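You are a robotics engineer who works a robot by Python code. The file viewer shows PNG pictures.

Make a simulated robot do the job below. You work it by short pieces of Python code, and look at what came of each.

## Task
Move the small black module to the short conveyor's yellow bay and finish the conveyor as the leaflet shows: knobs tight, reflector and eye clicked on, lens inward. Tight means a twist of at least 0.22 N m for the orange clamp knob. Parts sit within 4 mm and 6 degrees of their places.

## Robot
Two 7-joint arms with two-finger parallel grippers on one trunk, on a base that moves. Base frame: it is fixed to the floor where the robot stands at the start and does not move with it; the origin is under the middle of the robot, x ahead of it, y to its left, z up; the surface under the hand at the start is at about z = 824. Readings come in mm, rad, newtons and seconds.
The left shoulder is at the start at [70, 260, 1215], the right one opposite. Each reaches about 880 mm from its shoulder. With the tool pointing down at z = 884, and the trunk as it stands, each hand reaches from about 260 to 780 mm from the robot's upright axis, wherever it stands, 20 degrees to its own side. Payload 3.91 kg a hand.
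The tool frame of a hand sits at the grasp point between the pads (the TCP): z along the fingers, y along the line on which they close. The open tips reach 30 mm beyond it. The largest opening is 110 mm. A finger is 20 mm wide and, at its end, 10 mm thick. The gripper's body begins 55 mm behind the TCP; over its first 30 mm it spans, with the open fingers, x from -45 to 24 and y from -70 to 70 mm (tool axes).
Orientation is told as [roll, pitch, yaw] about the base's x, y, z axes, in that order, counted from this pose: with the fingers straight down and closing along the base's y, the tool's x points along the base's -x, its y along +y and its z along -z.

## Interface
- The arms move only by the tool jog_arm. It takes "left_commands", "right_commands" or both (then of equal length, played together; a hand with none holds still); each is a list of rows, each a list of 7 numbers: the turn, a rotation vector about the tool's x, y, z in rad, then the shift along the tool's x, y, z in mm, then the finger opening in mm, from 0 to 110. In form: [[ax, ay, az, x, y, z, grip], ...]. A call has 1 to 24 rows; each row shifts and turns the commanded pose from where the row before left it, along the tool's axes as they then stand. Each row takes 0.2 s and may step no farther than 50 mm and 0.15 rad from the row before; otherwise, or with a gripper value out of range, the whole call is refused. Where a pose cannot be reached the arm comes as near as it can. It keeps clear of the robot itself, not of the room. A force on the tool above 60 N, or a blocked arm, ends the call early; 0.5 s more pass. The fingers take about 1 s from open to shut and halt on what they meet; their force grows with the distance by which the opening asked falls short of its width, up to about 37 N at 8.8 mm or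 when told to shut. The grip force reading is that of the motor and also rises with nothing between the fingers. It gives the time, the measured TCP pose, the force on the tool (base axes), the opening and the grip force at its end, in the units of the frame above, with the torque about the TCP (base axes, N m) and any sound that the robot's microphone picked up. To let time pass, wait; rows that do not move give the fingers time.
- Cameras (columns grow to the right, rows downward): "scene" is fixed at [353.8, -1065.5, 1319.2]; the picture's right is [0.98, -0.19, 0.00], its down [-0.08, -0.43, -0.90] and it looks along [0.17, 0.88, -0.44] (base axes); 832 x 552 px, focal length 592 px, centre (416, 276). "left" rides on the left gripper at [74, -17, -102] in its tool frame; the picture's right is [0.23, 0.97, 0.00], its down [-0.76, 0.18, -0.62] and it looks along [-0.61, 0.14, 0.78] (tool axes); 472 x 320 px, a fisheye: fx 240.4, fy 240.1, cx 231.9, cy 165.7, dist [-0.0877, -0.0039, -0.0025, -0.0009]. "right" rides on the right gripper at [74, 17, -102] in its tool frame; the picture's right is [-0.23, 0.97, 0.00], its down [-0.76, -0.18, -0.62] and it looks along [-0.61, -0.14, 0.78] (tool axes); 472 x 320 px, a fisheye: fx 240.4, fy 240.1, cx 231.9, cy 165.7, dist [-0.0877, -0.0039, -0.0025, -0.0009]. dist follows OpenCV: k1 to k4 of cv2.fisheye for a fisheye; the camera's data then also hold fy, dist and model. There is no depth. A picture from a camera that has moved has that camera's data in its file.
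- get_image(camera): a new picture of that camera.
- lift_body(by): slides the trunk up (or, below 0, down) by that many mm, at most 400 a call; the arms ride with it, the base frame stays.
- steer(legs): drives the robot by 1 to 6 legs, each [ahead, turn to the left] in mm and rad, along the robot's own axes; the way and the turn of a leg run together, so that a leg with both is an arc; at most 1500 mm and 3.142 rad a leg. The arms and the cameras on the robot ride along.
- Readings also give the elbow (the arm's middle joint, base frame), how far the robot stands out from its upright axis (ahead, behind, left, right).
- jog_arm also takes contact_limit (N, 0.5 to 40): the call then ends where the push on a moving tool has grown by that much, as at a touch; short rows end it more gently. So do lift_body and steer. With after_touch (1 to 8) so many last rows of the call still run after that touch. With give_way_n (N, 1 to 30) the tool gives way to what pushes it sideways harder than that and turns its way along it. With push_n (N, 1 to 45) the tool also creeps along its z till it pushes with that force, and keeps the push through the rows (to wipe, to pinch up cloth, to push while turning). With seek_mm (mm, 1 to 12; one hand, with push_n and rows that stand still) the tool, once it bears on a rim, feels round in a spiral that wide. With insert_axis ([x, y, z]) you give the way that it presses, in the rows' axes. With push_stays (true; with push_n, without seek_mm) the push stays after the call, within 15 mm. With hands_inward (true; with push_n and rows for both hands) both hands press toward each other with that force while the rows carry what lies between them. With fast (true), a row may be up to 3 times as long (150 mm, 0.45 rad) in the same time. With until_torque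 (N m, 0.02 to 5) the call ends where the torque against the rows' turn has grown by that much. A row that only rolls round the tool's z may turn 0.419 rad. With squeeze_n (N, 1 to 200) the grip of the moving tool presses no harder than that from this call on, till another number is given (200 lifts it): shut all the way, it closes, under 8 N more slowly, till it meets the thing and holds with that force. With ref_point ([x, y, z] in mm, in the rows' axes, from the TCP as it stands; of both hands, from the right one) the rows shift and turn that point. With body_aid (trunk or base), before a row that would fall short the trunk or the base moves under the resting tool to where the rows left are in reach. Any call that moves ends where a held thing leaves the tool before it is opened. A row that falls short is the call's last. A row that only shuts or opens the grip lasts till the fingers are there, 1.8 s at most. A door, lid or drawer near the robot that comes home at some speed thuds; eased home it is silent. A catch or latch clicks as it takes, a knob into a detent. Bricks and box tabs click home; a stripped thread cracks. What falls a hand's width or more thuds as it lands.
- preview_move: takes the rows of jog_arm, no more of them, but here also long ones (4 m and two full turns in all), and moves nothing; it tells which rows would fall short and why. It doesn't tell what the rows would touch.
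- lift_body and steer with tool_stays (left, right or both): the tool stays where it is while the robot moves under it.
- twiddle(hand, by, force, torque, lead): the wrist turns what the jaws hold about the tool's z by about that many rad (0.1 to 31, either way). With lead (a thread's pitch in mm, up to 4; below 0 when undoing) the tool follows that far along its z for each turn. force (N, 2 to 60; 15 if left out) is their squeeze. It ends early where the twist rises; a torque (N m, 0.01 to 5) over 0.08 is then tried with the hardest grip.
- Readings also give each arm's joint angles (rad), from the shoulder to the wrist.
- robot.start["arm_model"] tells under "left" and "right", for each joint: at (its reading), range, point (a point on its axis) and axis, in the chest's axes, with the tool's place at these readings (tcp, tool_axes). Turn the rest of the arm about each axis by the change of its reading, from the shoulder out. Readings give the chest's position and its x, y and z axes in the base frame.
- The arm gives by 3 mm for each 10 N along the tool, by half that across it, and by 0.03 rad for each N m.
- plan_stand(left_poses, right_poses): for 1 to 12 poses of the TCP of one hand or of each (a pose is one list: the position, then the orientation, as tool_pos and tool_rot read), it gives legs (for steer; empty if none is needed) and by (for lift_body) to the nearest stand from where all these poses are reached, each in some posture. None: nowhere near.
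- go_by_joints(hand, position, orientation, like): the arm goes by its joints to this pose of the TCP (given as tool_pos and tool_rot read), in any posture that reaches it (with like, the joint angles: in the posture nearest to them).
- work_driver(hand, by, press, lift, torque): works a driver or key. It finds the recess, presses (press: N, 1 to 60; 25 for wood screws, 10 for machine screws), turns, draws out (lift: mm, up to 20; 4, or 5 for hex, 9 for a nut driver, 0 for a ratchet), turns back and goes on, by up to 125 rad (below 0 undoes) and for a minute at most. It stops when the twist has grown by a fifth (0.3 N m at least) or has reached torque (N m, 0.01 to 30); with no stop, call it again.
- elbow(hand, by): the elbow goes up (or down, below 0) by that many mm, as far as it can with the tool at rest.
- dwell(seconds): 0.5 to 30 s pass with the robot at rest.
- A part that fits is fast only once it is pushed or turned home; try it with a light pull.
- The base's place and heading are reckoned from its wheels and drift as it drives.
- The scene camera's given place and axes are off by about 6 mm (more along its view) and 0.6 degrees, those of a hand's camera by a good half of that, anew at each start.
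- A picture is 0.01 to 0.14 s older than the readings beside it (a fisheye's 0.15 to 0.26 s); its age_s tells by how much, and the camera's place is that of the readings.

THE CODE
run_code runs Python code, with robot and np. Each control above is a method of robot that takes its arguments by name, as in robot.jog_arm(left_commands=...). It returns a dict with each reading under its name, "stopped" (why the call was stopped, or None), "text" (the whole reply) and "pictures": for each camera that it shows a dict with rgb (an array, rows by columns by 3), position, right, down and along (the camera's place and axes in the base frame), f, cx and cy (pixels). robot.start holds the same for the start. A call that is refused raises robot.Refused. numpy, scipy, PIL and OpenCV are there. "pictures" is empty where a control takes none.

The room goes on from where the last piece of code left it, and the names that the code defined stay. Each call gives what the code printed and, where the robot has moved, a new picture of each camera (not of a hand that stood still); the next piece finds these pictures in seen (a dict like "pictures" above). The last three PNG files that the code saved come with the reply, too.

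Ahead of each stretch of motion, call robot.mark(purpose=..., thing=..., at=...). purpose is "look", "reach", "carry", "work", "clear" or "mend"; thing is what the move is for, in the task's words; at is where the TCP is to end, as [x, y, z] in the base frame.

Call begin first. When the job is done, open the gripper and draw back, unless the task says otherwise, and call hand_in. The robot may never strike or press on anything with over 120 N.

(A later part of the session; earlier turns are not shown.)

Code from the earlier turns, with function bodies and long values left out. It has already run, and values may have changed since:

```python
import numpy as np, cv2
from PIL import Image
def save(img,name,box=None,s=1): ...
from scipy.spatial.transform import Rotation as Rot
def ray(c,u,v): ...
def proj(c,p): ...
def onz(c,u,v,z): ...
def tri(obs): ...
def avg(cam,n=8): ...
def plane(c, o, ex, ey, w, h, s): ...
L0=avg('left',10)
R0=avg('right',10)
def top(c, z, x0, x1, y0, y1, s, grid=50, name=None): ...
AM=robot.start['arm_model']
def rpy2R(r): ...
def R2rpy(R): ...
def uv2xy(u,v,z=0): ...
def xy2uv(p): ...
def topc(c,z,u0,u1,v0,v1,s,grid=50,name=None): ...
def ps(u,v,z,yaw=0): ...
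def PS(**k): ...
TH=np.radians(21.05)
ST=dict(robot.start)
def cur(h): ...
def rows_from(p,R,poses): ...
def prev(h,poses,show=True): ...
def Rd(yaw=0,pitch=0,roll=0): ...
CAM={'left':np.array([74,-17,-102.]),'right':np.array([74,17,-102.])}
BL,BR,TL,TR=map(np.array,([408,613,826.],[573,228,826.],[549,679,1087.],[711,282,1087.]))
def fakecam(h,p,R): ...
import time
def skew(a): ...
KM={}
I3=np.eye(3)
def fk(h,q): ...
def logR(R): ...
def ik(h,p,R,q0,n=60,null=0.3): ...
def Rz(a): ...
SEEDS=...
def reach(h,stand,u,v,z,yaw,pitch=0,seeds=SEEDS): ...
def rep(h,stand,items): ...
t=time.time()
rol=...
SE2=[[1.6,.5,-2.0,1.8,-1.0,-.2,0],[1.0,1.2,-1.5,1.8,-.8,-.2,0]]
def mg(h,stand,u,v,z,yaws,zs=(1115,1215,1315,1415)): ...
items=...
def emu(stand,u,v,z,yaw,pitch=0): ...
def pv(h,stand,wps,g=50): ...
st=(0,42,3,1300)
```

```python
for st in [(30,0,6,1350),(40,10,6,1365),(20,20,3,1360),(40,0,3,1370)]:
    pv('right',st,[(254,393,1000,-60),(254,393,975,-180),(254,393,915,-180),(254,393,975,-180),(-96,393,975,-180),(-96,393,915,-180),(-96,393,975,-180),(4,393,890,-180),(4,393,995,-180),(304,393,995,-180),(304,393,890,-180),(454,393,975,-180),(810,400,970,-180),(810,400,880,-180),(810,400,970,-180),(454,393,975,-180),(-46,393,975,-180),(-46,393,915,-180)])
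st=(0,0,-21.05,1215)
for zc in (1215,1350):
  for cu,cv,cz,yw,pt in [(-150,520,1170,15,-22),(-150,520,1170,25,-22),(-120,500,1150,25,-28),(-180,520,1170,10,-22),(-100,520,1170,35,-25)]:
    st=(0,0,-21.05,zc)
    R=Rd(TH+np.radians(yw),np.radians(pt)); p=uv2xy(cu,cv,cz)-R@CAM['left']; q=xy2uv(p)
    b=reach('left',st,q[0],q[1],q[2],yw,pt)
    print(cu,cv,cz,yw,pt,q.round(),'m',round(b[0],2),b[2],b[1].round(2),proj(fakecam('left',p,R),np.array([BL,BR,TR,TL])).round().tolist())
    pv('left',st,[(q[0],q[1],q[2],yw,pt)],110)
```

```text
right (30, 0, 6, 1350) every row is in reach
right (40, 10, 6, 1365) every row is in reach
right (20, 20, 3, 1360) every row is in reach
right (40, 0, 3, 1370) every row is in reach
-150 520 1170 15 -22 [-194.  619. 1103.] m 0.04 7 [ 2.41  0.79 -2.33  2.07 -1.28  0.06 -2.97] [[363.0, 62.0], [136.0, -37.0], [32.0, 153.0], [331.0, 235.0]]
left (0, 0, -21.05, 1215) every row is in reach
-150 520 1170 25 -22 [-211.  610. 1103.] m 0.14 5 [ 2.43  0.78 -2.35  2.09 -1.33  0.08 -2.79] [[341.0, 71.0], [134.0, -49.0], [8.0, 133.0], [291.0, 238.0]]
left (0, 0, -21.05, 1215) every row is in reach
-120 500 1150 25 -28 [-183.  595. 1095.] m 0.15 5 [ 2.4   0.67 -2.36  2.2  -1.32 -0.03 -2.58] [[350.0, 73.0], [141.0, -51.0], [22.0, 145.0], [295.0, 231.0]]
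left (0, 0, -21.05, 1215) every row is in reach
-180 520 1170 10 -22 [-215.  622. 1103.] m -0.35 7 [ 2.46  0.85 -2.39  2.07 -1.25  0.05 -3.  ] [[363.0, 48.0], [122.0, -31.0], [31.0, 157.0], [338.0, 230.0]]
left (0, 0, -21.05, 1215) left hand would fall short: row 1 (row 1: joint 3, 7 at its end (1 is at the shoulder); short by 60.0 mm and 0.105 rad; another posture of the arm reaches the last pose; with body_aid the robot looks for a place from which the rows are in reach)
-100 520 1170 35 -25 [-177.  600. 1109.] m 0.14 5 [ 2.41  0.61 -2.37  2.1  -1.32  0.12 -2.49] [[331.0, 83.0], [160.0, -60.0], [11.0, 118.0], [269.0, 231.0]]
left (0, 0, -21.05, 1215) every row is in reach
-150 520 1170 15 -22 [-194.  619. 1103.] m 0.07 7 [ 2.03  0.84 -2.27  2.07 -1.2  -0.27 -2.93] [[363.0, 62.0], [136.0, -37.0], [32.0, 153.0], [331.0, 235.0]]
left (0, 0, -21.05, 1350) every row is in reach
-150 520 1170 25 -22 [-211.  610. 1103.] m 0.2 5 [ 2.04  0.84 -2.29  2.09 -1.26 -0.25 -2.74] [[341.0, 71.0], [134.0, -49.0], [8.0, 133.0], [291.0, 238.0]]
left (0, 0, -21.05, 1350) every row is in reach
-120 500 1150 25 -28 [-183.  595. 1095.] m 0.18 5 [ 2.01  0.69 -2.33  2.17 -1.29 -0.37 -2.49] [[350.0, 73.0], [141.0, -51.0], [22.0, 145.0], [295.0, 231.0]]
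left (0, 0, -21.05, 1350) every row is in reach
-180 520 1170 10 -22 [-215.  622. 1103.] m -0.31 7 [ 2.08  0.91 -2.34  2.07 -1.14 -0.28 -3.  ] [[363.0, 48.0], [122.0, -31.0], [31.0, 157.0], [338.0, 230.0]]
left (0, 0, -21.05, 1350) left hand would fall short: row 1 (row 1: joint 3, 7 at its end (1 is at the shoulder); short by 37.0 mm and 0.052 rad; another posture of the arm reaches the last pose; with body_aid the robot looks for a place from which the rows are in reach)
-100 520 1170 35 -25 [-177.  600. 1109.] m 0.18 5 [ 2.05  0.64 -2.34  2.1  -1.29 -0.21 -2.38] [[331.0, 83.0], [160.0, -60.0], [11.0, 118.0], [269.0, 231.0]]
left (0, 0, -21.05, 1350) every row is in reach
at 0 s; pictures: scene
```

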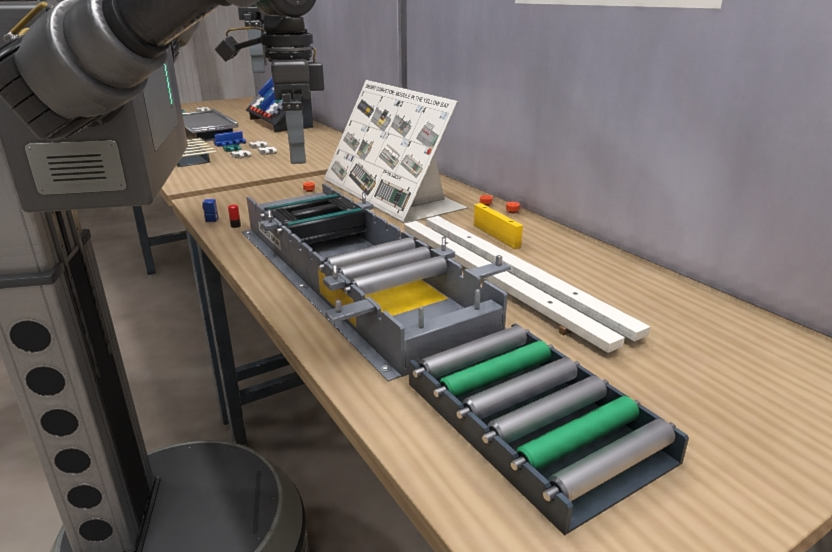

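```python
for st in [(11,28,5,1360),(11,28,3,1360)]:
    pv('right',st,[(254,393,1000,-60),(254,393,975,-180),(254,393,915,-180),(254,393,975,-180),(-96,393,975,-180),(-96,393,915,-180),(-96,393,975,-180),(4,393,890,-180),(4,393,995,-180),(304,393,995,-180),(304,393,890,-180),(454,393,975,-180),(810,400,970,-180),(810,400,880,-180),(810,400,970,-180),(454,393,975,-180),(-46,393,975,-180),(-46,393,915,-180)])
mask=np.ones((320,472),np.uint8)
cv2.fillPoly(mask,[np.array([[0,320],[45,205],[58,168],[75,168],[108,120],[135,99],[148,101],[145,135],[116,188],[230,212],[325,222],[306,155],[318,135],[328,140],[375,220],[395,262],[405,320]])],0)
yy,xx=np.mgrid[:320,:472]; mask[np.hypot(xx-232,yy-166)>228]=0
ex=(BR-BL); ey=(TL-BL)
G=np.array([BL+a*ex+b*ey for a in np.linspace(.03,.97,16) for b in np.linspace(.05,.88,12)])
nrm=np.cross(ex,ey); nrm/=np.linalg.norm(nrm); print(nrm)
res=[]
import itertools
for cu,cv_,cz,yw,pt,rl in itertools.product([-230,-190,-150],[440,470,500,530],[1090,1120,1150,1180],[10,20],[-26,-32,-38,-44],[0,-10,10]):
    R=Rd(TH+np.radians(yw),np.radians(pt),np.radians(rl)); cp=uv2xy(cu,cv_,cz); p=cp-R@CAM['left']
    uv=proj(fakecam('left',p,R),G).round().astype(int)
    ok=(uv[:,0]>=0)&(uv[:,0]<472)&(uv[:,1]>=0)&(uv[:,1]<320); vis=np.zeros(len(G)); vis[ok]=mask[uv[ok,1],uv[ok,0]]
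    d=np.linalg.norm(G-cp,axis=1); ar=np.abs((G-cp)@nrm)/d**3*240**2
    res.append(((vis*ar**0.25).mean(),vis.mean(),np.sqrt(ar.mean()),cu,cv_,cz,yw,pt,rl,p,R))
res.sort(key=lambda x:-x[0]); k=0
for r in res[:400]:
    p,R=r[-2:]; q,err,m_,_=ik('left',p-np.array(ST['chest position']),R,ST['left_joint angles'])
    if err<2 and m_.min()>0.04:
        print(np.round(r[:9],2),xy2uv(p).round(),m_.min().round(2),prev('left',[(p,R,110)],False)['text'][:90]); k+=1
        if k>5: break
```

```text
right (11, 28, 5, 1360) right hand would fall short: row 1 (row 1: joint 3, 4 at its end (1 is at the shoulder); short by 183.0 mm and 0.716 rad; another posture of the arm reaches the last pose; with body_aid the robot looks for a place from which the rows are in reach)
right (11, 28, 3, 1360) every row is in reach
[-0.78949422 -0.33835467  0.51206932]
[ 7.50e-01  9.30e-01  6.60e-01 -1.90e+02  4.40e+02  1.15e+03  1.00e+01
 -2.60e+01  1.00e+01] [-243.  542. 1095.] 0.07 left hand would fall short: row 1 (row 1: joint 1, 3, 4 at its end (1 is at the shoulder);
[ 7.50e-01  9.00e-01  7.00e-01 -1.90e+02  4.70e+02  1.15e+03  1.00e+01
 -2.60e+01  1.00e+01] [-243.  572. 1095.] 0.07 every row is in reach
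[ 7.50e-01  9.10e-01  6.90e-01 -1.50e+02  4.40e+02  1.12e+03  1.00e+01
 -3.20e+01  1.00e+01] [-204.  547. 1077.] 0.05 left hand would fall short: row 1 (row 1: joint 1, 3, 4 at its end (1 is at the shoulder);
[ 7.50e-01  9.00e-01  7.00e-01 -1.90e+02  4.70e+02  1.15e+03  1.00e+01
 -2.60e+01  0.00e+00] [-226.  577. 1091.] 0.06 every row is in reach
[ 7.50e-01  9.50e-01  6.30e-01 -1.90e+02  4.40e+02  1.18e+03  1.00e+01
 -2.60e+01  1.00e+01] [-243.  542. 1125.] 0.06 every row is in reach
[ 7.40e-01  8.80e-01  7.40e-01 -1.90e+02  4.70e+02  1.12e+03  1.00e+01
 -2.60e+01  1.00e+01] [-243.  572. 1065.] 0.08 every row is in reach
at 0 s; pictures: scene
```

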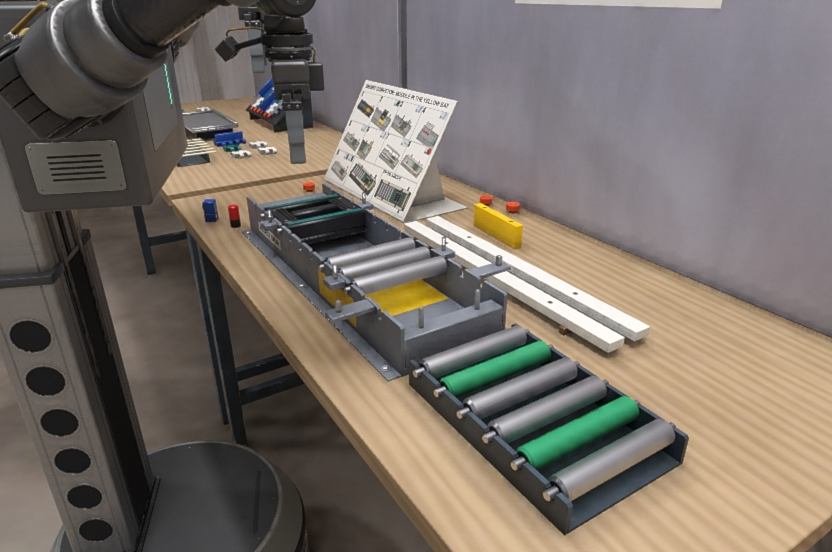

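```python
from scipy.spatial.transform import Slerp
CMD={h:cur(h) for h in('left','right')}; GR={'left':110.,'right':110.}
LOG=[]
def upd(r):
    for k,v in r.items():
        if k not in('pictures',): ST[k]=v
    LOG.append({k:v for k,v in r.items() if k!='pictures'})
def W(p,R=None,g=None,r=30,v=200): return dict(p=np.asarray(p,float),R=R,g=g,r=r,v=v)
def plan(h,wps,acc=500,start=None,g0=None):
    p0,R0_=start or CMD[h]; g=GR[h] if g0 is None else g0
    N=[dict(p=p0,R=R0_,g=g,r=0,v=0)]
    for w in wps:
        w=dict(w); w['R']=N[-1]['R'] if w['R'] is None else w['R']; w['g']=N[-1]['g'] if w['g'] is None else w['g']; N.append(w)
    def lerp(a,b,t): return (a[0]+(b[0]-a[0])*t, a[1]@Rot.from_rotvec(t*Rot.from_matrix(a[1].T@b[1]).as_rotvec()).as_matrix(), a[2]+(b[2]-a[2])*t)
    def dist(a,b): return max(np.linalg.norm(a[0]-b[0]),np.linalg.norm(Rot.from_matrix(a[1].T@b[1]).as_rotvec())*300)
    X=[(n['p'],n['R'],n['g']) for n in N]; L=[max(dist(X[i],X[i+1]),1e-6) for i in range(len(X)-1)]
    D=[X[0]]; V=[N[1]['v']]
    for i in range(len(X)-1):
        ra=min(N[i]['r'],L[i]/2,L[i-1]/2) if i>0 else 0
        rb=min(N[i+1]['r'],L[i]/2,L[i+1]/2) if i<len(X)-2 else 0
        t0,t1=ra/L[i],1-rb/L[i]; n=max(2,int((t1-t0)*L[i]/3))
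        for t in np.linspace(t0,t1,n+1)[1:]: D.append(lerp(X[i],X[i+1],t)); V.append(N[i+1]['v'])
        if rb>0:
            a=lerp(X[i],X[i+1],t1); b=lerp(X[i+1],X[i+2],rb/L[i+1])
            for t in np.linspace(0,1,13)[1:]:
                D.append(lerp(lerp(a,X[i+1],t),lerp(X[i+1],b,t),t)); V.append(min(max(N[i+1]['v'],N[i+2]['v']),np.sqrt(acc*1.5*max(rb,3))))
    ds=np.array([dist(D[i],D[i+1]) for i in range(len(D)-1)]); V=np.minimum(np.array(V,float),220); V[0]=V[-1]=15
    for i in range(1,len(V)): V[i]=min(V[i],np.sqrt(V[i-1]**2+2*acc*ds[i-1]))
    for i in range(len(V)-2,-1,-1): V[i]=min(V[i],np.sqrt(V[i+1]**2+2*acc*ds[i]))
    T=np.r_[0,np.cumsum(2*ds/(V[1:]+V[:-1])+1e-9)]; n=max(1,int(np.ceil(T[-1]/0.2)))
    out=[]
    for t in np.linspace(0,T[-1],n+1)[1:]:
        i=min(np.searchsorted(T,t,side='right')-1,len(ds)-1); out.append(lerp(D[i],D[i+1],min(1,(t-T[i])/(T[i+1]-T[i]))))
    out[-1]=X[-1]
    return out
def show(h):
    p,R=cur(h); e=p-CMD[h][0]
    print(h,'t',ST['time_s'],'uvz',xy2uv(p).round(1),'rpy',np.round(np.degrees(R2rpy(R)-[0,0,TH]),2),'err',xy2uv(e).round(1),'F',xy2uv(ST[h+'_force']).round(1),'T',xy2uv(ST[h+'_ft_torque']).round(2),'w',ST[h+'_gripper_width'],'gf',ST[h+'_grip_force'],'q',np.round(ST[h+'_joint angles'],2),'stop',ST['stopped'])
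def extra(r):
    keys=('time_s','left_','right_','trunk','robot x','stands','chest')
    t=[l for l in r['text'].split('\n') if not l.startswith(keys)]
    if t: print('  |',' / '.join(t))
def run(h,poses,check=True,**kw):
    for k in range(0,len(poses),24):
        part=poses[k:k+24]; rows=rows_from(*CMD[h],part)
        if check:
            t=robot.preview_move(**{h+'_commands':rows})['text']
            if 'every row is in reach' not in t: print('NOT RUN:',t); return None
        r=robot.jog_arm(**{h+'_commands':rows},**kw); upd(r); extra(r)
        if r['stopped']:
            CMD[h]=cur(h); show(h); return r
        CMD[h]=(np.array(part[-1][0]),part[-1][1]); GR[h]=part[-1][2]
    show(h); return r
def go(h,wps,check=True,acc=500,**kw): return run(h,plan(h,wps,acc),check,**kw)
PICS={}
def snap(cam,name,n=4):
    c=avg(cam,n)
    if cam!='scene': c['tool']=cur(cam); c['w']=ST[cam+'_gripper_width']; c['hand']=cam
    c['base']=list(ST['robot x, y, heading']); PICS[name]=c; return c
for n,c,h in(('L0',L0,'left'),('R0',R0,'right')): c['tool']=cur(h); c['w']=ST[h+'_gripper_width']; c['hand']=h; PICS[n]=c
R=Rd(TH+np.radians(12),np.radians(-27),np.radians(10)); p=uv2xy(-190,478,1125)-R@CAM['left']
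robot.mark(purpose='look',thing='leaflet',at=p.tolist())
go('left',[W(p,R)])
L1=snap('left','L1',8)
e1=(BR-BL)/np.linalg.norm(BR-BL); e2=-(TL-BL)/np.linalg.norm(TL-BL)
Image.fromarray(plane(L1,TL-10*e1-10*e2,e1,e2,450,325,3.4)).save('a.png')
```

```text
| left joints allow a turn about the tool's z of: [0.175, -5.76]
left t 3.0 uvz [-247.4  579.9 1072. ] rpy [ 10.14 -26.93  11.9 ] err [-0.8  1.2  0.3] F [0.7 0.2 0.6] T [0.01 0.01 0.  ] w 109.8 gf 0.2 q [ 2.41  0.8  -2.43  2.29 -1.39 -0.1  -2.81] stop None
at 3 s; pictures: scene, left, a.png
```

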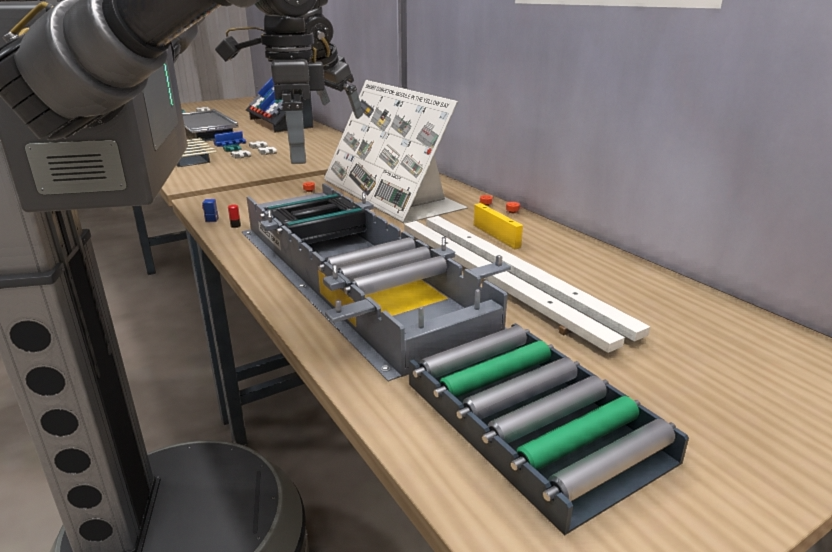

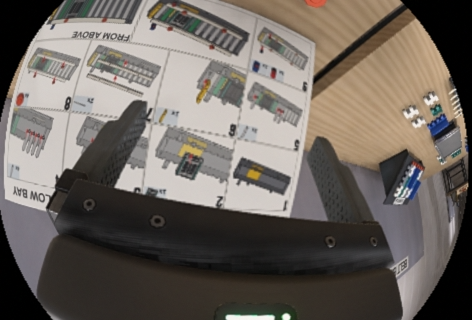

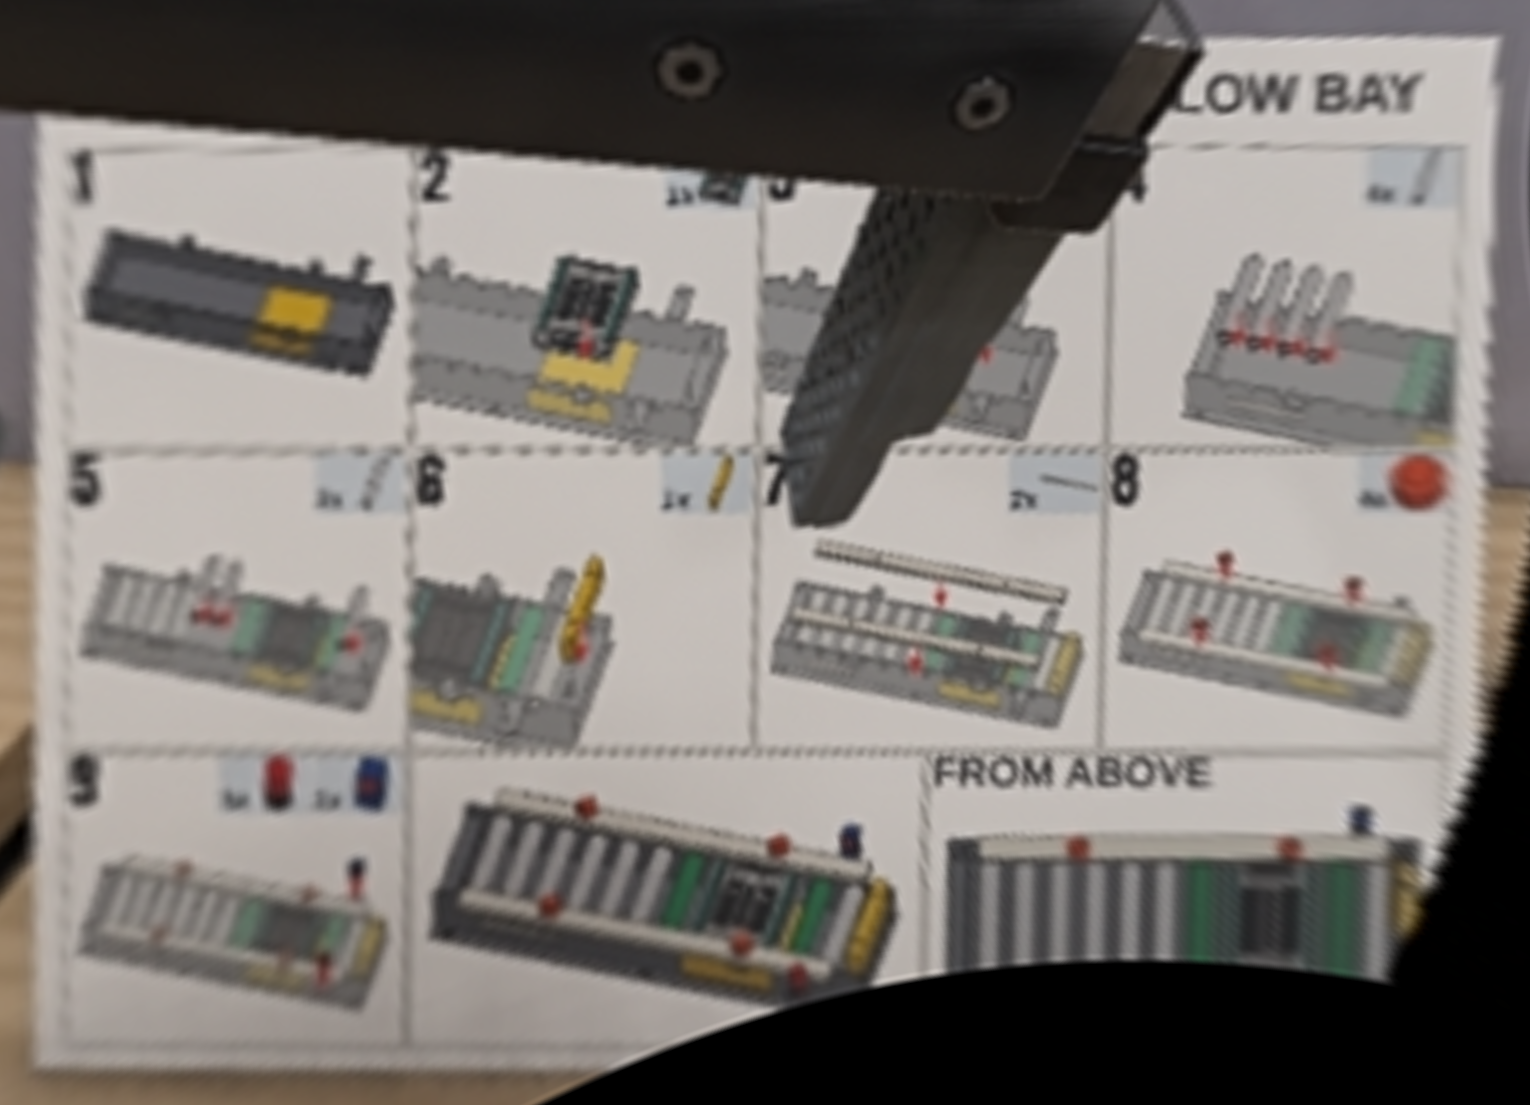

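```python
st=(4,24,3,1360)
pv('right',st,[(254,393,975,-180),(254,393,915,-180),(254,393,975,-180),(-96,393,975,-180),(-96,393,915,-180),(-96,393,975,-180),(4,393,890,-180),(4,393,995,-180),(304,393,995,-180),(304,393,890,-180),(454,393,975,-180),(810,400,970,-180),(810,400,880,-180),(810,400,970,-180),(454,393,975,-180),(-46,393,975,-180),(-46,393,915,-180)][3:])
def rebase(r,before):
    # carry the commanded poses along with the body
    upd(r); extra(r)
    for h in CMD:
        p0,R0_=before[h]; p1,R1=cur(h); M=R1@R0_.T
        CMD[h]=(p1+M@(CMD[h][0]-p0),M@CMD[h][1]); show(h)
    print(ST['robot x, y, heading'],ST['chest position'],ST['stands out'])
def body(fn,**k):
    b={h:cur(h) for h in CMD}; r=fn(**k); rebase(r,b); return r
robot.mark(purpose='reach',thing='steel roller in the yellow bay',at=uv2xy(254,393,915).tolist())
body(robot.lift_body,by=145)
body(robot.steer,legs=[[27,0.418]])
R1=snap('right','R1',6); L2=snap('left','L2',6); S1=snap('scene','S1',6)
save(R1['rgb'],'a.png',None,3); save(L2['rgb'],'b.png',None,3)
```

```text
right (4, 24, 3, 1360) right hand would fall short: row 1, 2, 3, 4, 5, 6, 7, 8, 9, 10, 11, 12, 13, 14 (row 1: joint 5, 7 at its end (1 is at the shoulder); short by 340.0 mm and 2.705 rad; another posture of the arm reaches the last pose; with body_aid the robot looks for a place from which the rows are in reach)
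left t 5.3 uvz [-248.2  580.7 1216.4] rpy [ 10.14 -26.93  11.9 ] err [-0.8  1.2  0.3] F [ 0.2 -0.4 -0.3] T [-0.01  0.01 -0.01] w 109.8 gf 0.0 q [ 2.41  0.8  -2.43  2.28 -1.39 -0.1  -2.81] stop None
right t 5.3 uvz [ 284.7  262.5 1273.3] rpy [  0.06   0.06 -21.05] err [ 0.   0.1 -0.1] F [1.  0.8 1.1] T [ 0.01 -0.04  0.  ] w 109.9 gf 0.0 q [ 2.08  0.5  -1.42  2.45 -1.46  0.58 -2.7 ] stop None
[-3.1, -0.2, 0.002] [1.4, -0.4, 1359.6] [507.0, 284.0, 598.0, 486.0]
left t 7.4 uvz [-453.3  462.2 1217.4] rpy [ 10.14 -27.04  35.16] err [-1.2  0.8  0.3] F [-0.6  0.3  0.1] T [-0.03 -0.01  0.  ] w 109.8 gf 0.0 q [ 2.41  0.8  -2.43  2.29 -1.39 -0.1  -2.81] stop None
right t 7.4 uvz [ 161.3  380.8 1273.9] rpy [-0.   -0.06  2.27] err [-0.   0.1 -0.1] F [-0.5 -0.7  0.2] T [-0.05  0.02 -0.02] w 109.9 gf 0.1 q [ 2.08  0.51 -1.41  2.45 -1.46  0.58 -2.7 ] stop None
[26.1, 8.9, 0.407] [25.8, 7.3, 1361.6] [507.0, 284.0, 599.0, 485.0]
at 7 s; pictures: scene, right, left, a.png, b.png
```

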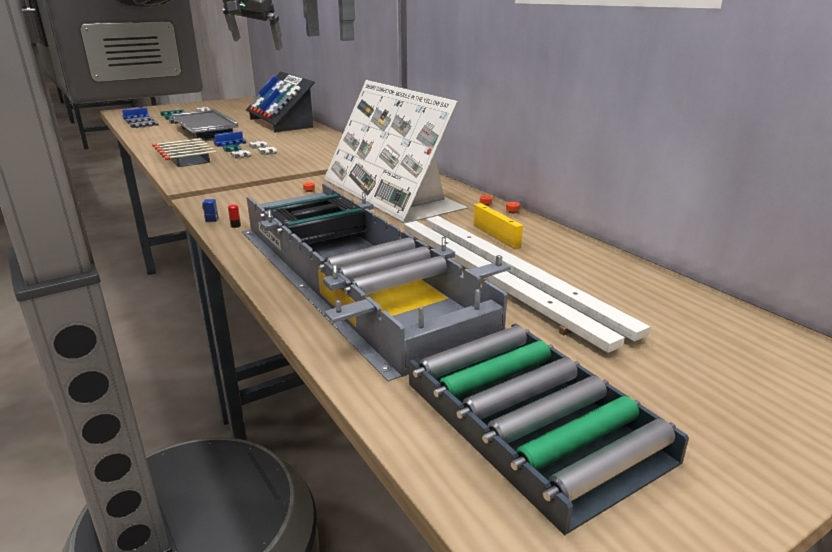

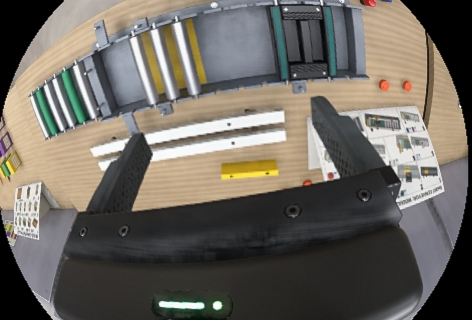

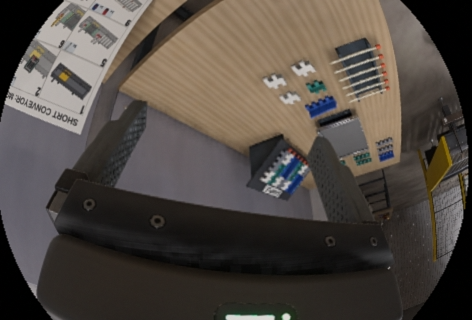

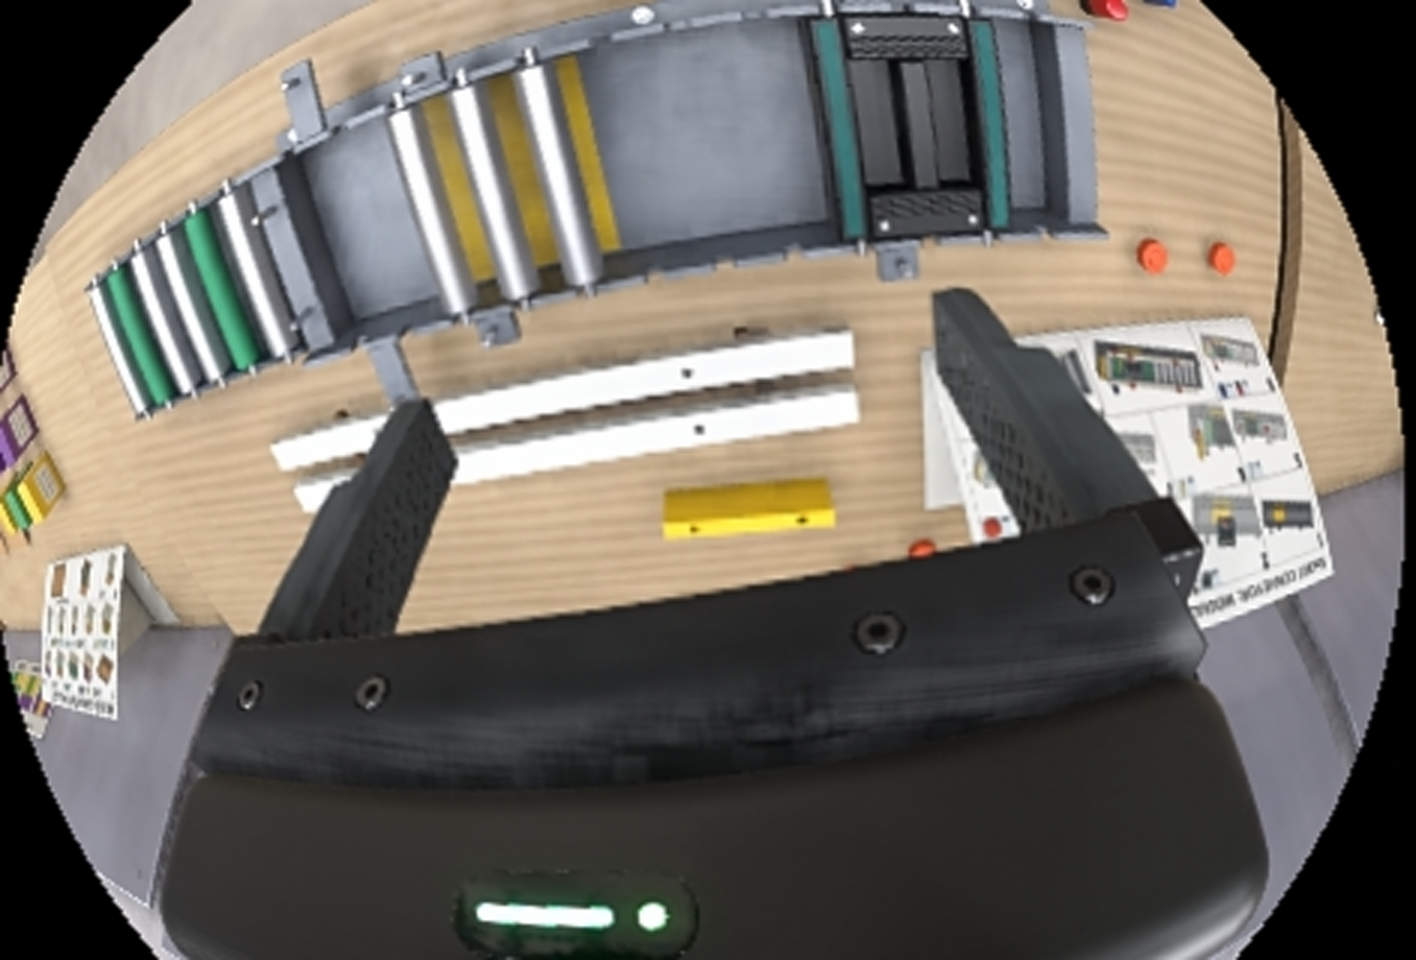

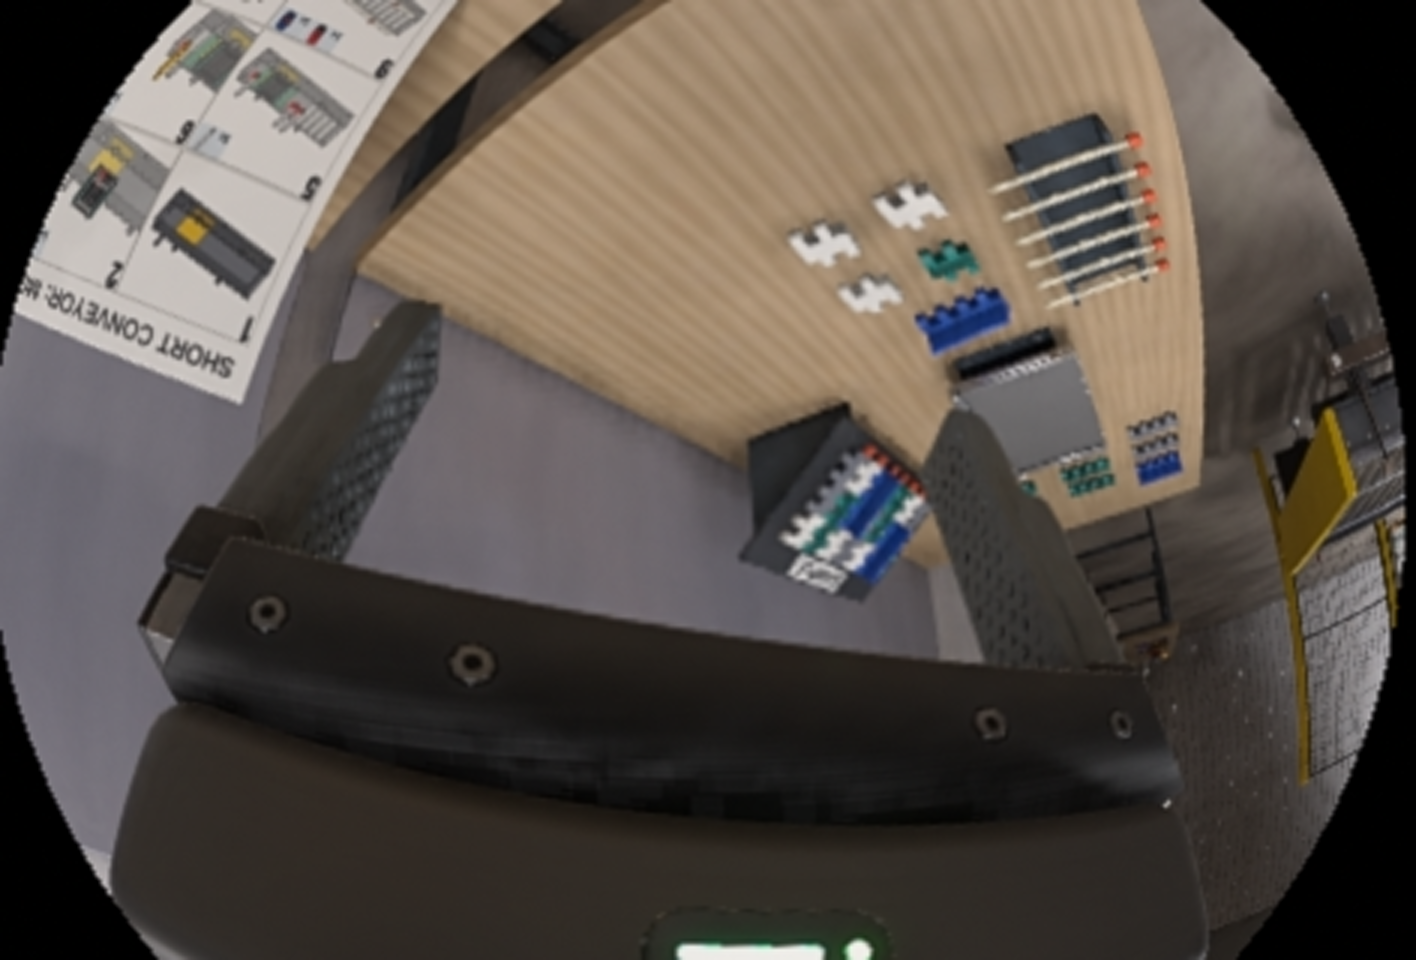

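```python
def toolcam(c):
    p,R=c['tool']; d=dict(c); d['position']=R.T@(c['position']-p)
    for k in('right','down','along'): d[k]=R.T@c[k]
    return d
tc=toolcam(R1); print({k:np.round(tc[k],4) for k in('position','right','down','along')})
tl=toolcam(L2); print({k:np.round(tl[k],4) for k in('position','right','down','along')})
def zoom(c,box,s,pts=(),lines=(),name=None,gain=1,gamma=1):
    x0,y0,x1,y1=box
    im=cv2.resize(c['rgb'][y0:y1,x0:x1],None,fx=s,fy=s,interpolation=cv2.INTER_CUBIC)
    im=np.clip(255*(im/255.*gain)**gamma,0,255).astype(np.uint8).copy()
    f=lambda uv:(np.asarray(uv)-[x0,y0]+OFF)*s
    for p in pts:
        cv2.drawMarker(im,tuple(int(round(a)) for a in f(proj(c,p))),(255,0,255),cv2.MARKER_CROSS,9,1)
    for l in lines:
        l=np.asarray(l,float); q=np.vstack([np.linspace(l[i],l[i+1],12) for i in range(len(l)-1)])
        cv2.polylines(im,[(f(proj(c,q))*16).round().astype(np.int32)],False,(255,0,255),1,cv2.LINE_AA,4)
    for x in range((x0//10+1)*10,x1,10): cv2.putText(im,str(x),(int((x-x0+OFF)*s)-10,10),0,0.33,(0,0,255),1); cv2.line(im,(int((x-x0+OFF)*s),12),(int((x-x0+OFF)*s),18),(0,0,255),1)
    for y in range((y0//10+1)*10,y1,10): cv2.putText(im,str(y),(8,int((y-y0+OFF)*s)+3),0,0.33,(0,0,255),1); cv2.line(im,(0,int((y-y0+OFF)*s)),(6,int((y-y0+OFF)*s)),(0,0,255),1)
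    if name: Image.fromarray(im).save(name)
    return im
OFF=0.5
def fingerlines(w):
    return [[(10,s*w/2,-40),(10,s*w/2,30),(-10,s*w/2,30),(-10,s*w/2,-40)] for s in(1,-1)]+[[(10,s*w/2,30),(10,s*(w/2+10),30),(10,s*(w/2+10),0)] for s in(1,-1)]
zoom(tc,(290,80,410,200),8,lines=fingerlines(109.9),name='a.png',gamma=0.55)
zoom(tc,(70,115,190,235),8,lines=fingerlines(109.9),name='b.png',gamma=0.55)
fx=plane(tc,[10,40,45],[0,1,0],[0,0,-1],55,100,8); fy=plane(tc,[25,55,45],[-1,0,0],[0,0,-1],50,100,8); fz=plane(tc,[25,-55,45],[-1,0,0],[0,0,-1],50,100,8)
im=(255*(np.hstack([fx,fy,fz])/255.)**0.55).astype(np.uint8)
for z in range(40,-55,-10): cv2.putText(im,str(z),(0,(45-z)*8+3),0,0.4,(255,0,0),1); im[(45-z)*8,30::6]=(255,0,0)
for y in range(45,95,10): im[::6,(y-40)*8]=(255,0,0)
for o in(440,840):
    for x in(10,0,-10): im[::6,o+(25-x)*8]=(255,0,0)
Image.fromarray(im).save('c.png')
```

```text
{'position': array([  74.6032,   16.4133, -101.9747]), 'right': array([-0.226 ,  0.9741, -0.0017]), 'down': array([-0.7623, -0.1779, -0.6222]), 'along': array([-0.6065, -0.1394,  0.7828])}
{'position': array([  73.3455,  -17.0055, -100.7302]), 'right': array([2.281e-01, 9.736e-01, 4.000e-04]), 'down': array([-0.7624,  0.1789, -0.6218]), 'along': array([-0.6054,  0.1416,  0.7831])}
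at 7 s; pictures: a.png, b.png, c.png
```

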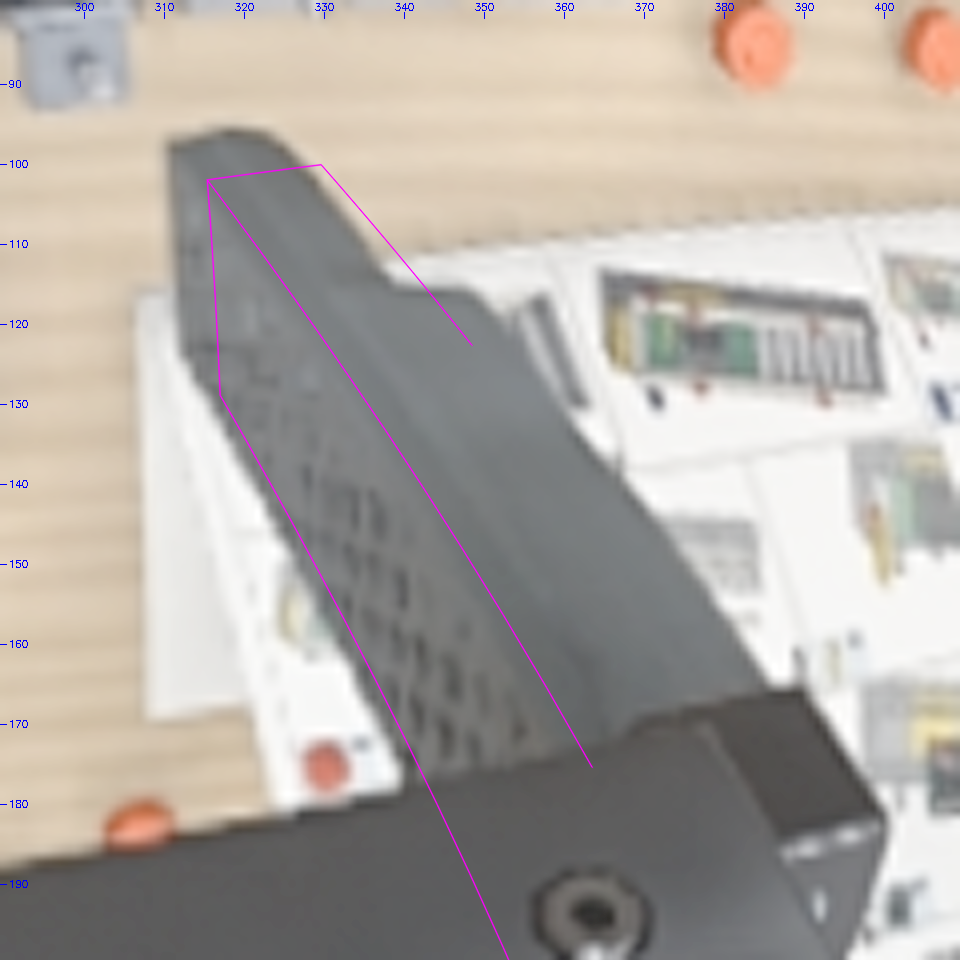

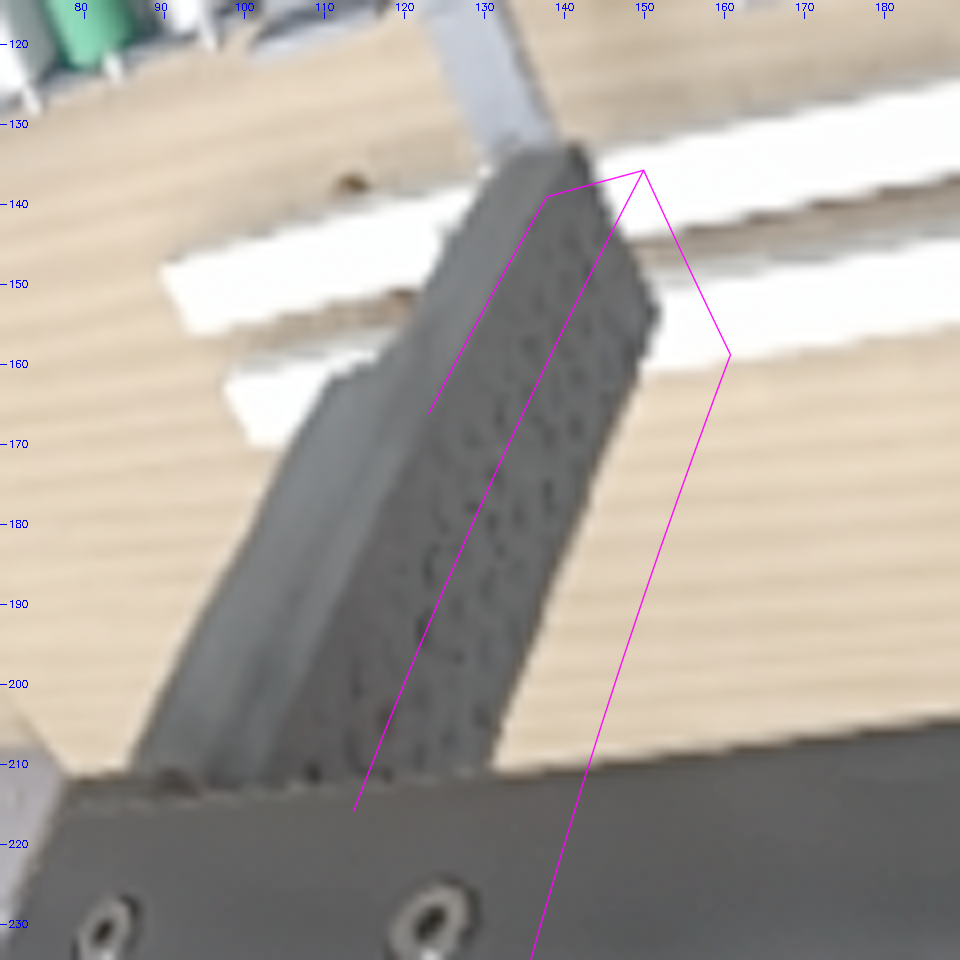

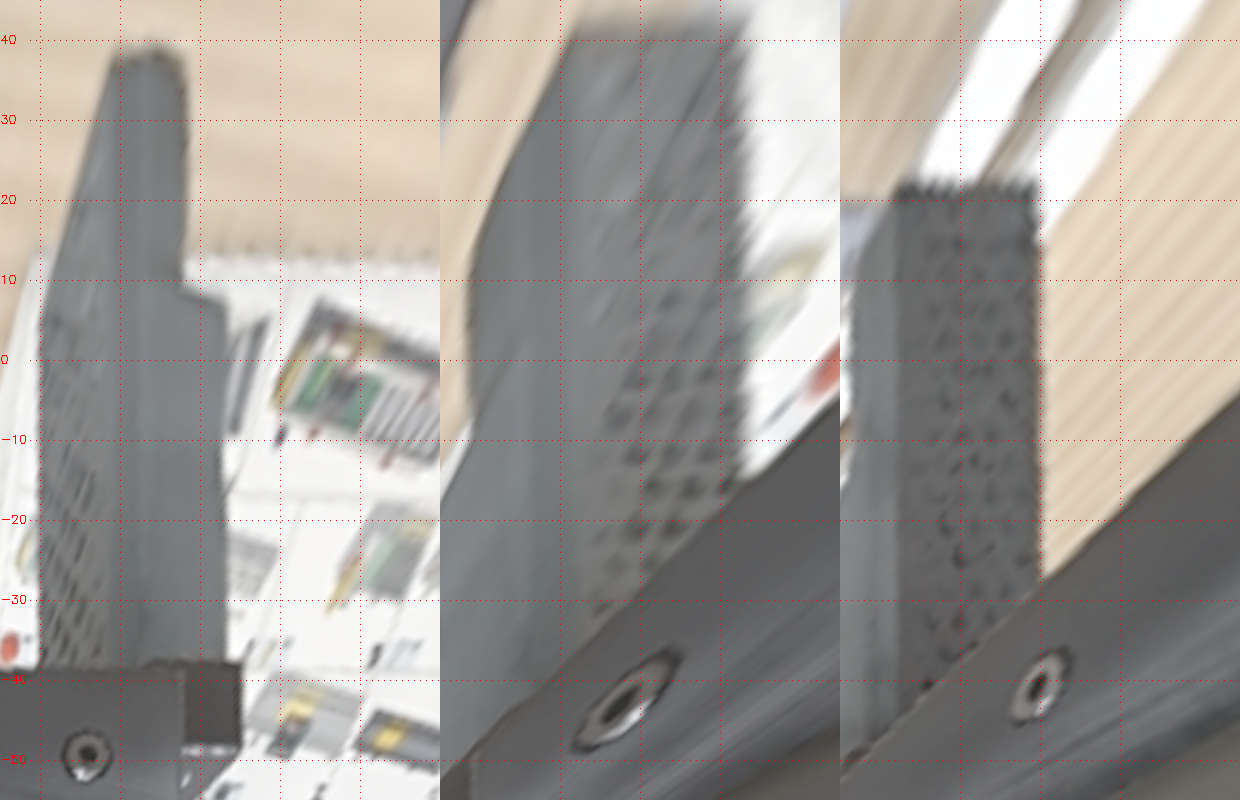

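```python
def Ry(yaw,pitch=0,roll=0): return Rd(TH+np.radians(yaw),np.radians(pitch),np.radians(roll))
def WP(u,v,z,yaw=None,g=None,r=30,vel=200,pitch=0,roll=0): return W(uv2xy(u,v,z),None if yaw is None else Ry(yaw,pitch,roll),g,r,vel)
def pvw(h,wps):
    poses=plan(h,wps); n=len(poses); idx=np.unique(np.linspace(0,n-1,min(n,24)).round().astype(int))
    print(n,'rows:',robot.preview_move(**{h+'_commands':rows_from(*CMD[h],[poses[i] for i in idx])})['text'])
w1=[WP(205,425,1110,-90,g=75)]; w2=[WP(254,393,985,-180,g=42)]
pvw('right',w1+w2+[WP(254,393,910),WP(254,393,975),WP(-96,393,975),WP(-96,393,910)])
print({k:np.round(toolcam(R0)[k],4) for k in('position','right','down','along')})
print({k:np.round(toolcam(L0)[k],4) for k in('position','right','down','along')})
print({k:np.round(toolcam(L1)[k],4) for k in('position','right','down','along')})
```

```text
41 rows: every row is in reach
{'position': array([  76.1034,   15.6033, -103.3084]), 'right': array([-0.2286,  0.9735, -0.0033]), 'down': array([-0.7602, -0.1806, -0.6241]), 'along': array([-0.6082, -0.1402,  0.7813])}
{'position': array([  72.5  ,  -16.808, -102.65 ]), 'right': array([ 0.226 ,  0.9741, -0.0032]), 'down': array([-0.7611,  0.1745, -0.6246]), 'along': array([-0.6079,  0.1437,  0.7809])}
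{'position': array([  73.1384,  -16.5802, -101.8941]), 'right': array([ 0.2286,  0.9735, -0.0012]), 'down': array([-0.7618,  0.1782, -0.6228]), 'along': array([-0.606 ,  0.1433,  0.7824])}
at 7 s; pictures: scene
```

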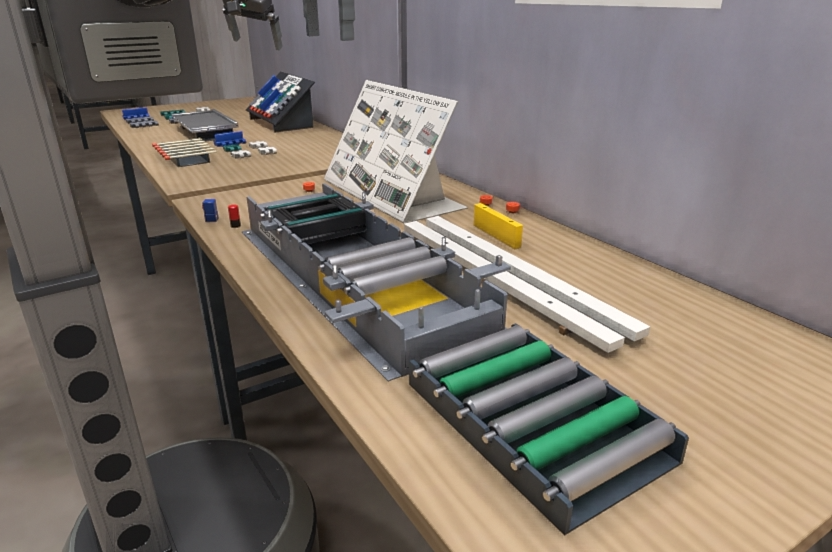

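```python
robot.mark(purpose='reach',thing='steel roller in the yellow bay',at=uv2xy(254,393,912).tolist())
go('right',w1); R2=snap('right','R2',6); R2['cmd']=CMD['right']
go('right',w2); R3=snap('right','R3',6); R3['cmd']=CMD['right']
for c in(R2,R3):
    print({k:np.round(toolcam(c)[k],4) for k in('position','right','down','along')})
    d=dict(c); d['tool']=c['cmd']; print(' cmd',{k:np.round(toolcam(d)[k],4) for k in('position','right','down','along')})
save(R2['rgb'],'a.png',None,3); save(R3['rgb'],'b.png',None,3)
```

```text
| right joints allow a turn about the tool's z of: [4.363, -1.571]
right t 10.7 uvz [ 204.8  424.2 1109.4] rpy [ -0.11   0.29 -89.92] err [-0.2 -0.8 -0.6] F [ 0.1 -0.9  0. ] T [-0.01  0.01  0.01] w 75.8 gf 0.0 q [ 1.9   0.56 -1.99  2.36 -1.2   0.03 -1.36] stop None
  | right joints allow a turn about the tool's z of: [2.967, -2.967]
right t 13.8 uvz [254.5 392.4 984.2] rpy [-1.1000e-01 -1.1000e-01 -1.7993e+02] err [ 0.5 -0.6 -0.8] F [0.6 0.3 0.1] T [ 0.01  0.03 -0.01] w 41.5 gf 0.0 q [ 1.6   0.67 -2.15  2.31 -1.11 -0.35  0.02] stop None
{'position': array([  72.7031,   16.874 , -100.6717]), 'right': array([-2.254e-01,  9.744e-01, -2.000e-04]), 'down': array([-0.7622, -0.1764, -0.6229]), 'along': array([-0.6069, -0.1403,  0.7823])}
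 cmd {'position': array([  72.3759,   16.2066, -100.4   ]), 'right': array([-0.224 ,  0.9747,  0.0029]), 'down': array([-0.7656, -0.1741, -0.6194]), 'along': array([-0.6032, -0.1411,  0.785 ])}
{'position': array([  73.1886,   18.4957, -101.7838]), 'right': array([-2.282e-01,  9.737e-01, -9.000e-04]), 'down': array([-0.7607, -0.1789, -0.6239]), 'along': array([-0.6077, -0.1418,  0.7815])}
 cmd {'position': array([  72.7804,   19.1267, -100.8   ]), 'right': array([-2.271e-01,  9.739e-01,  6.000e-04]), 'down': array([-0.7597, -0.1768, -0.6258]), 'along': array([-0.6094, -0.1426,  0.78  ])}
at 14 s; pictures: scene, right, a.png, b.png
```

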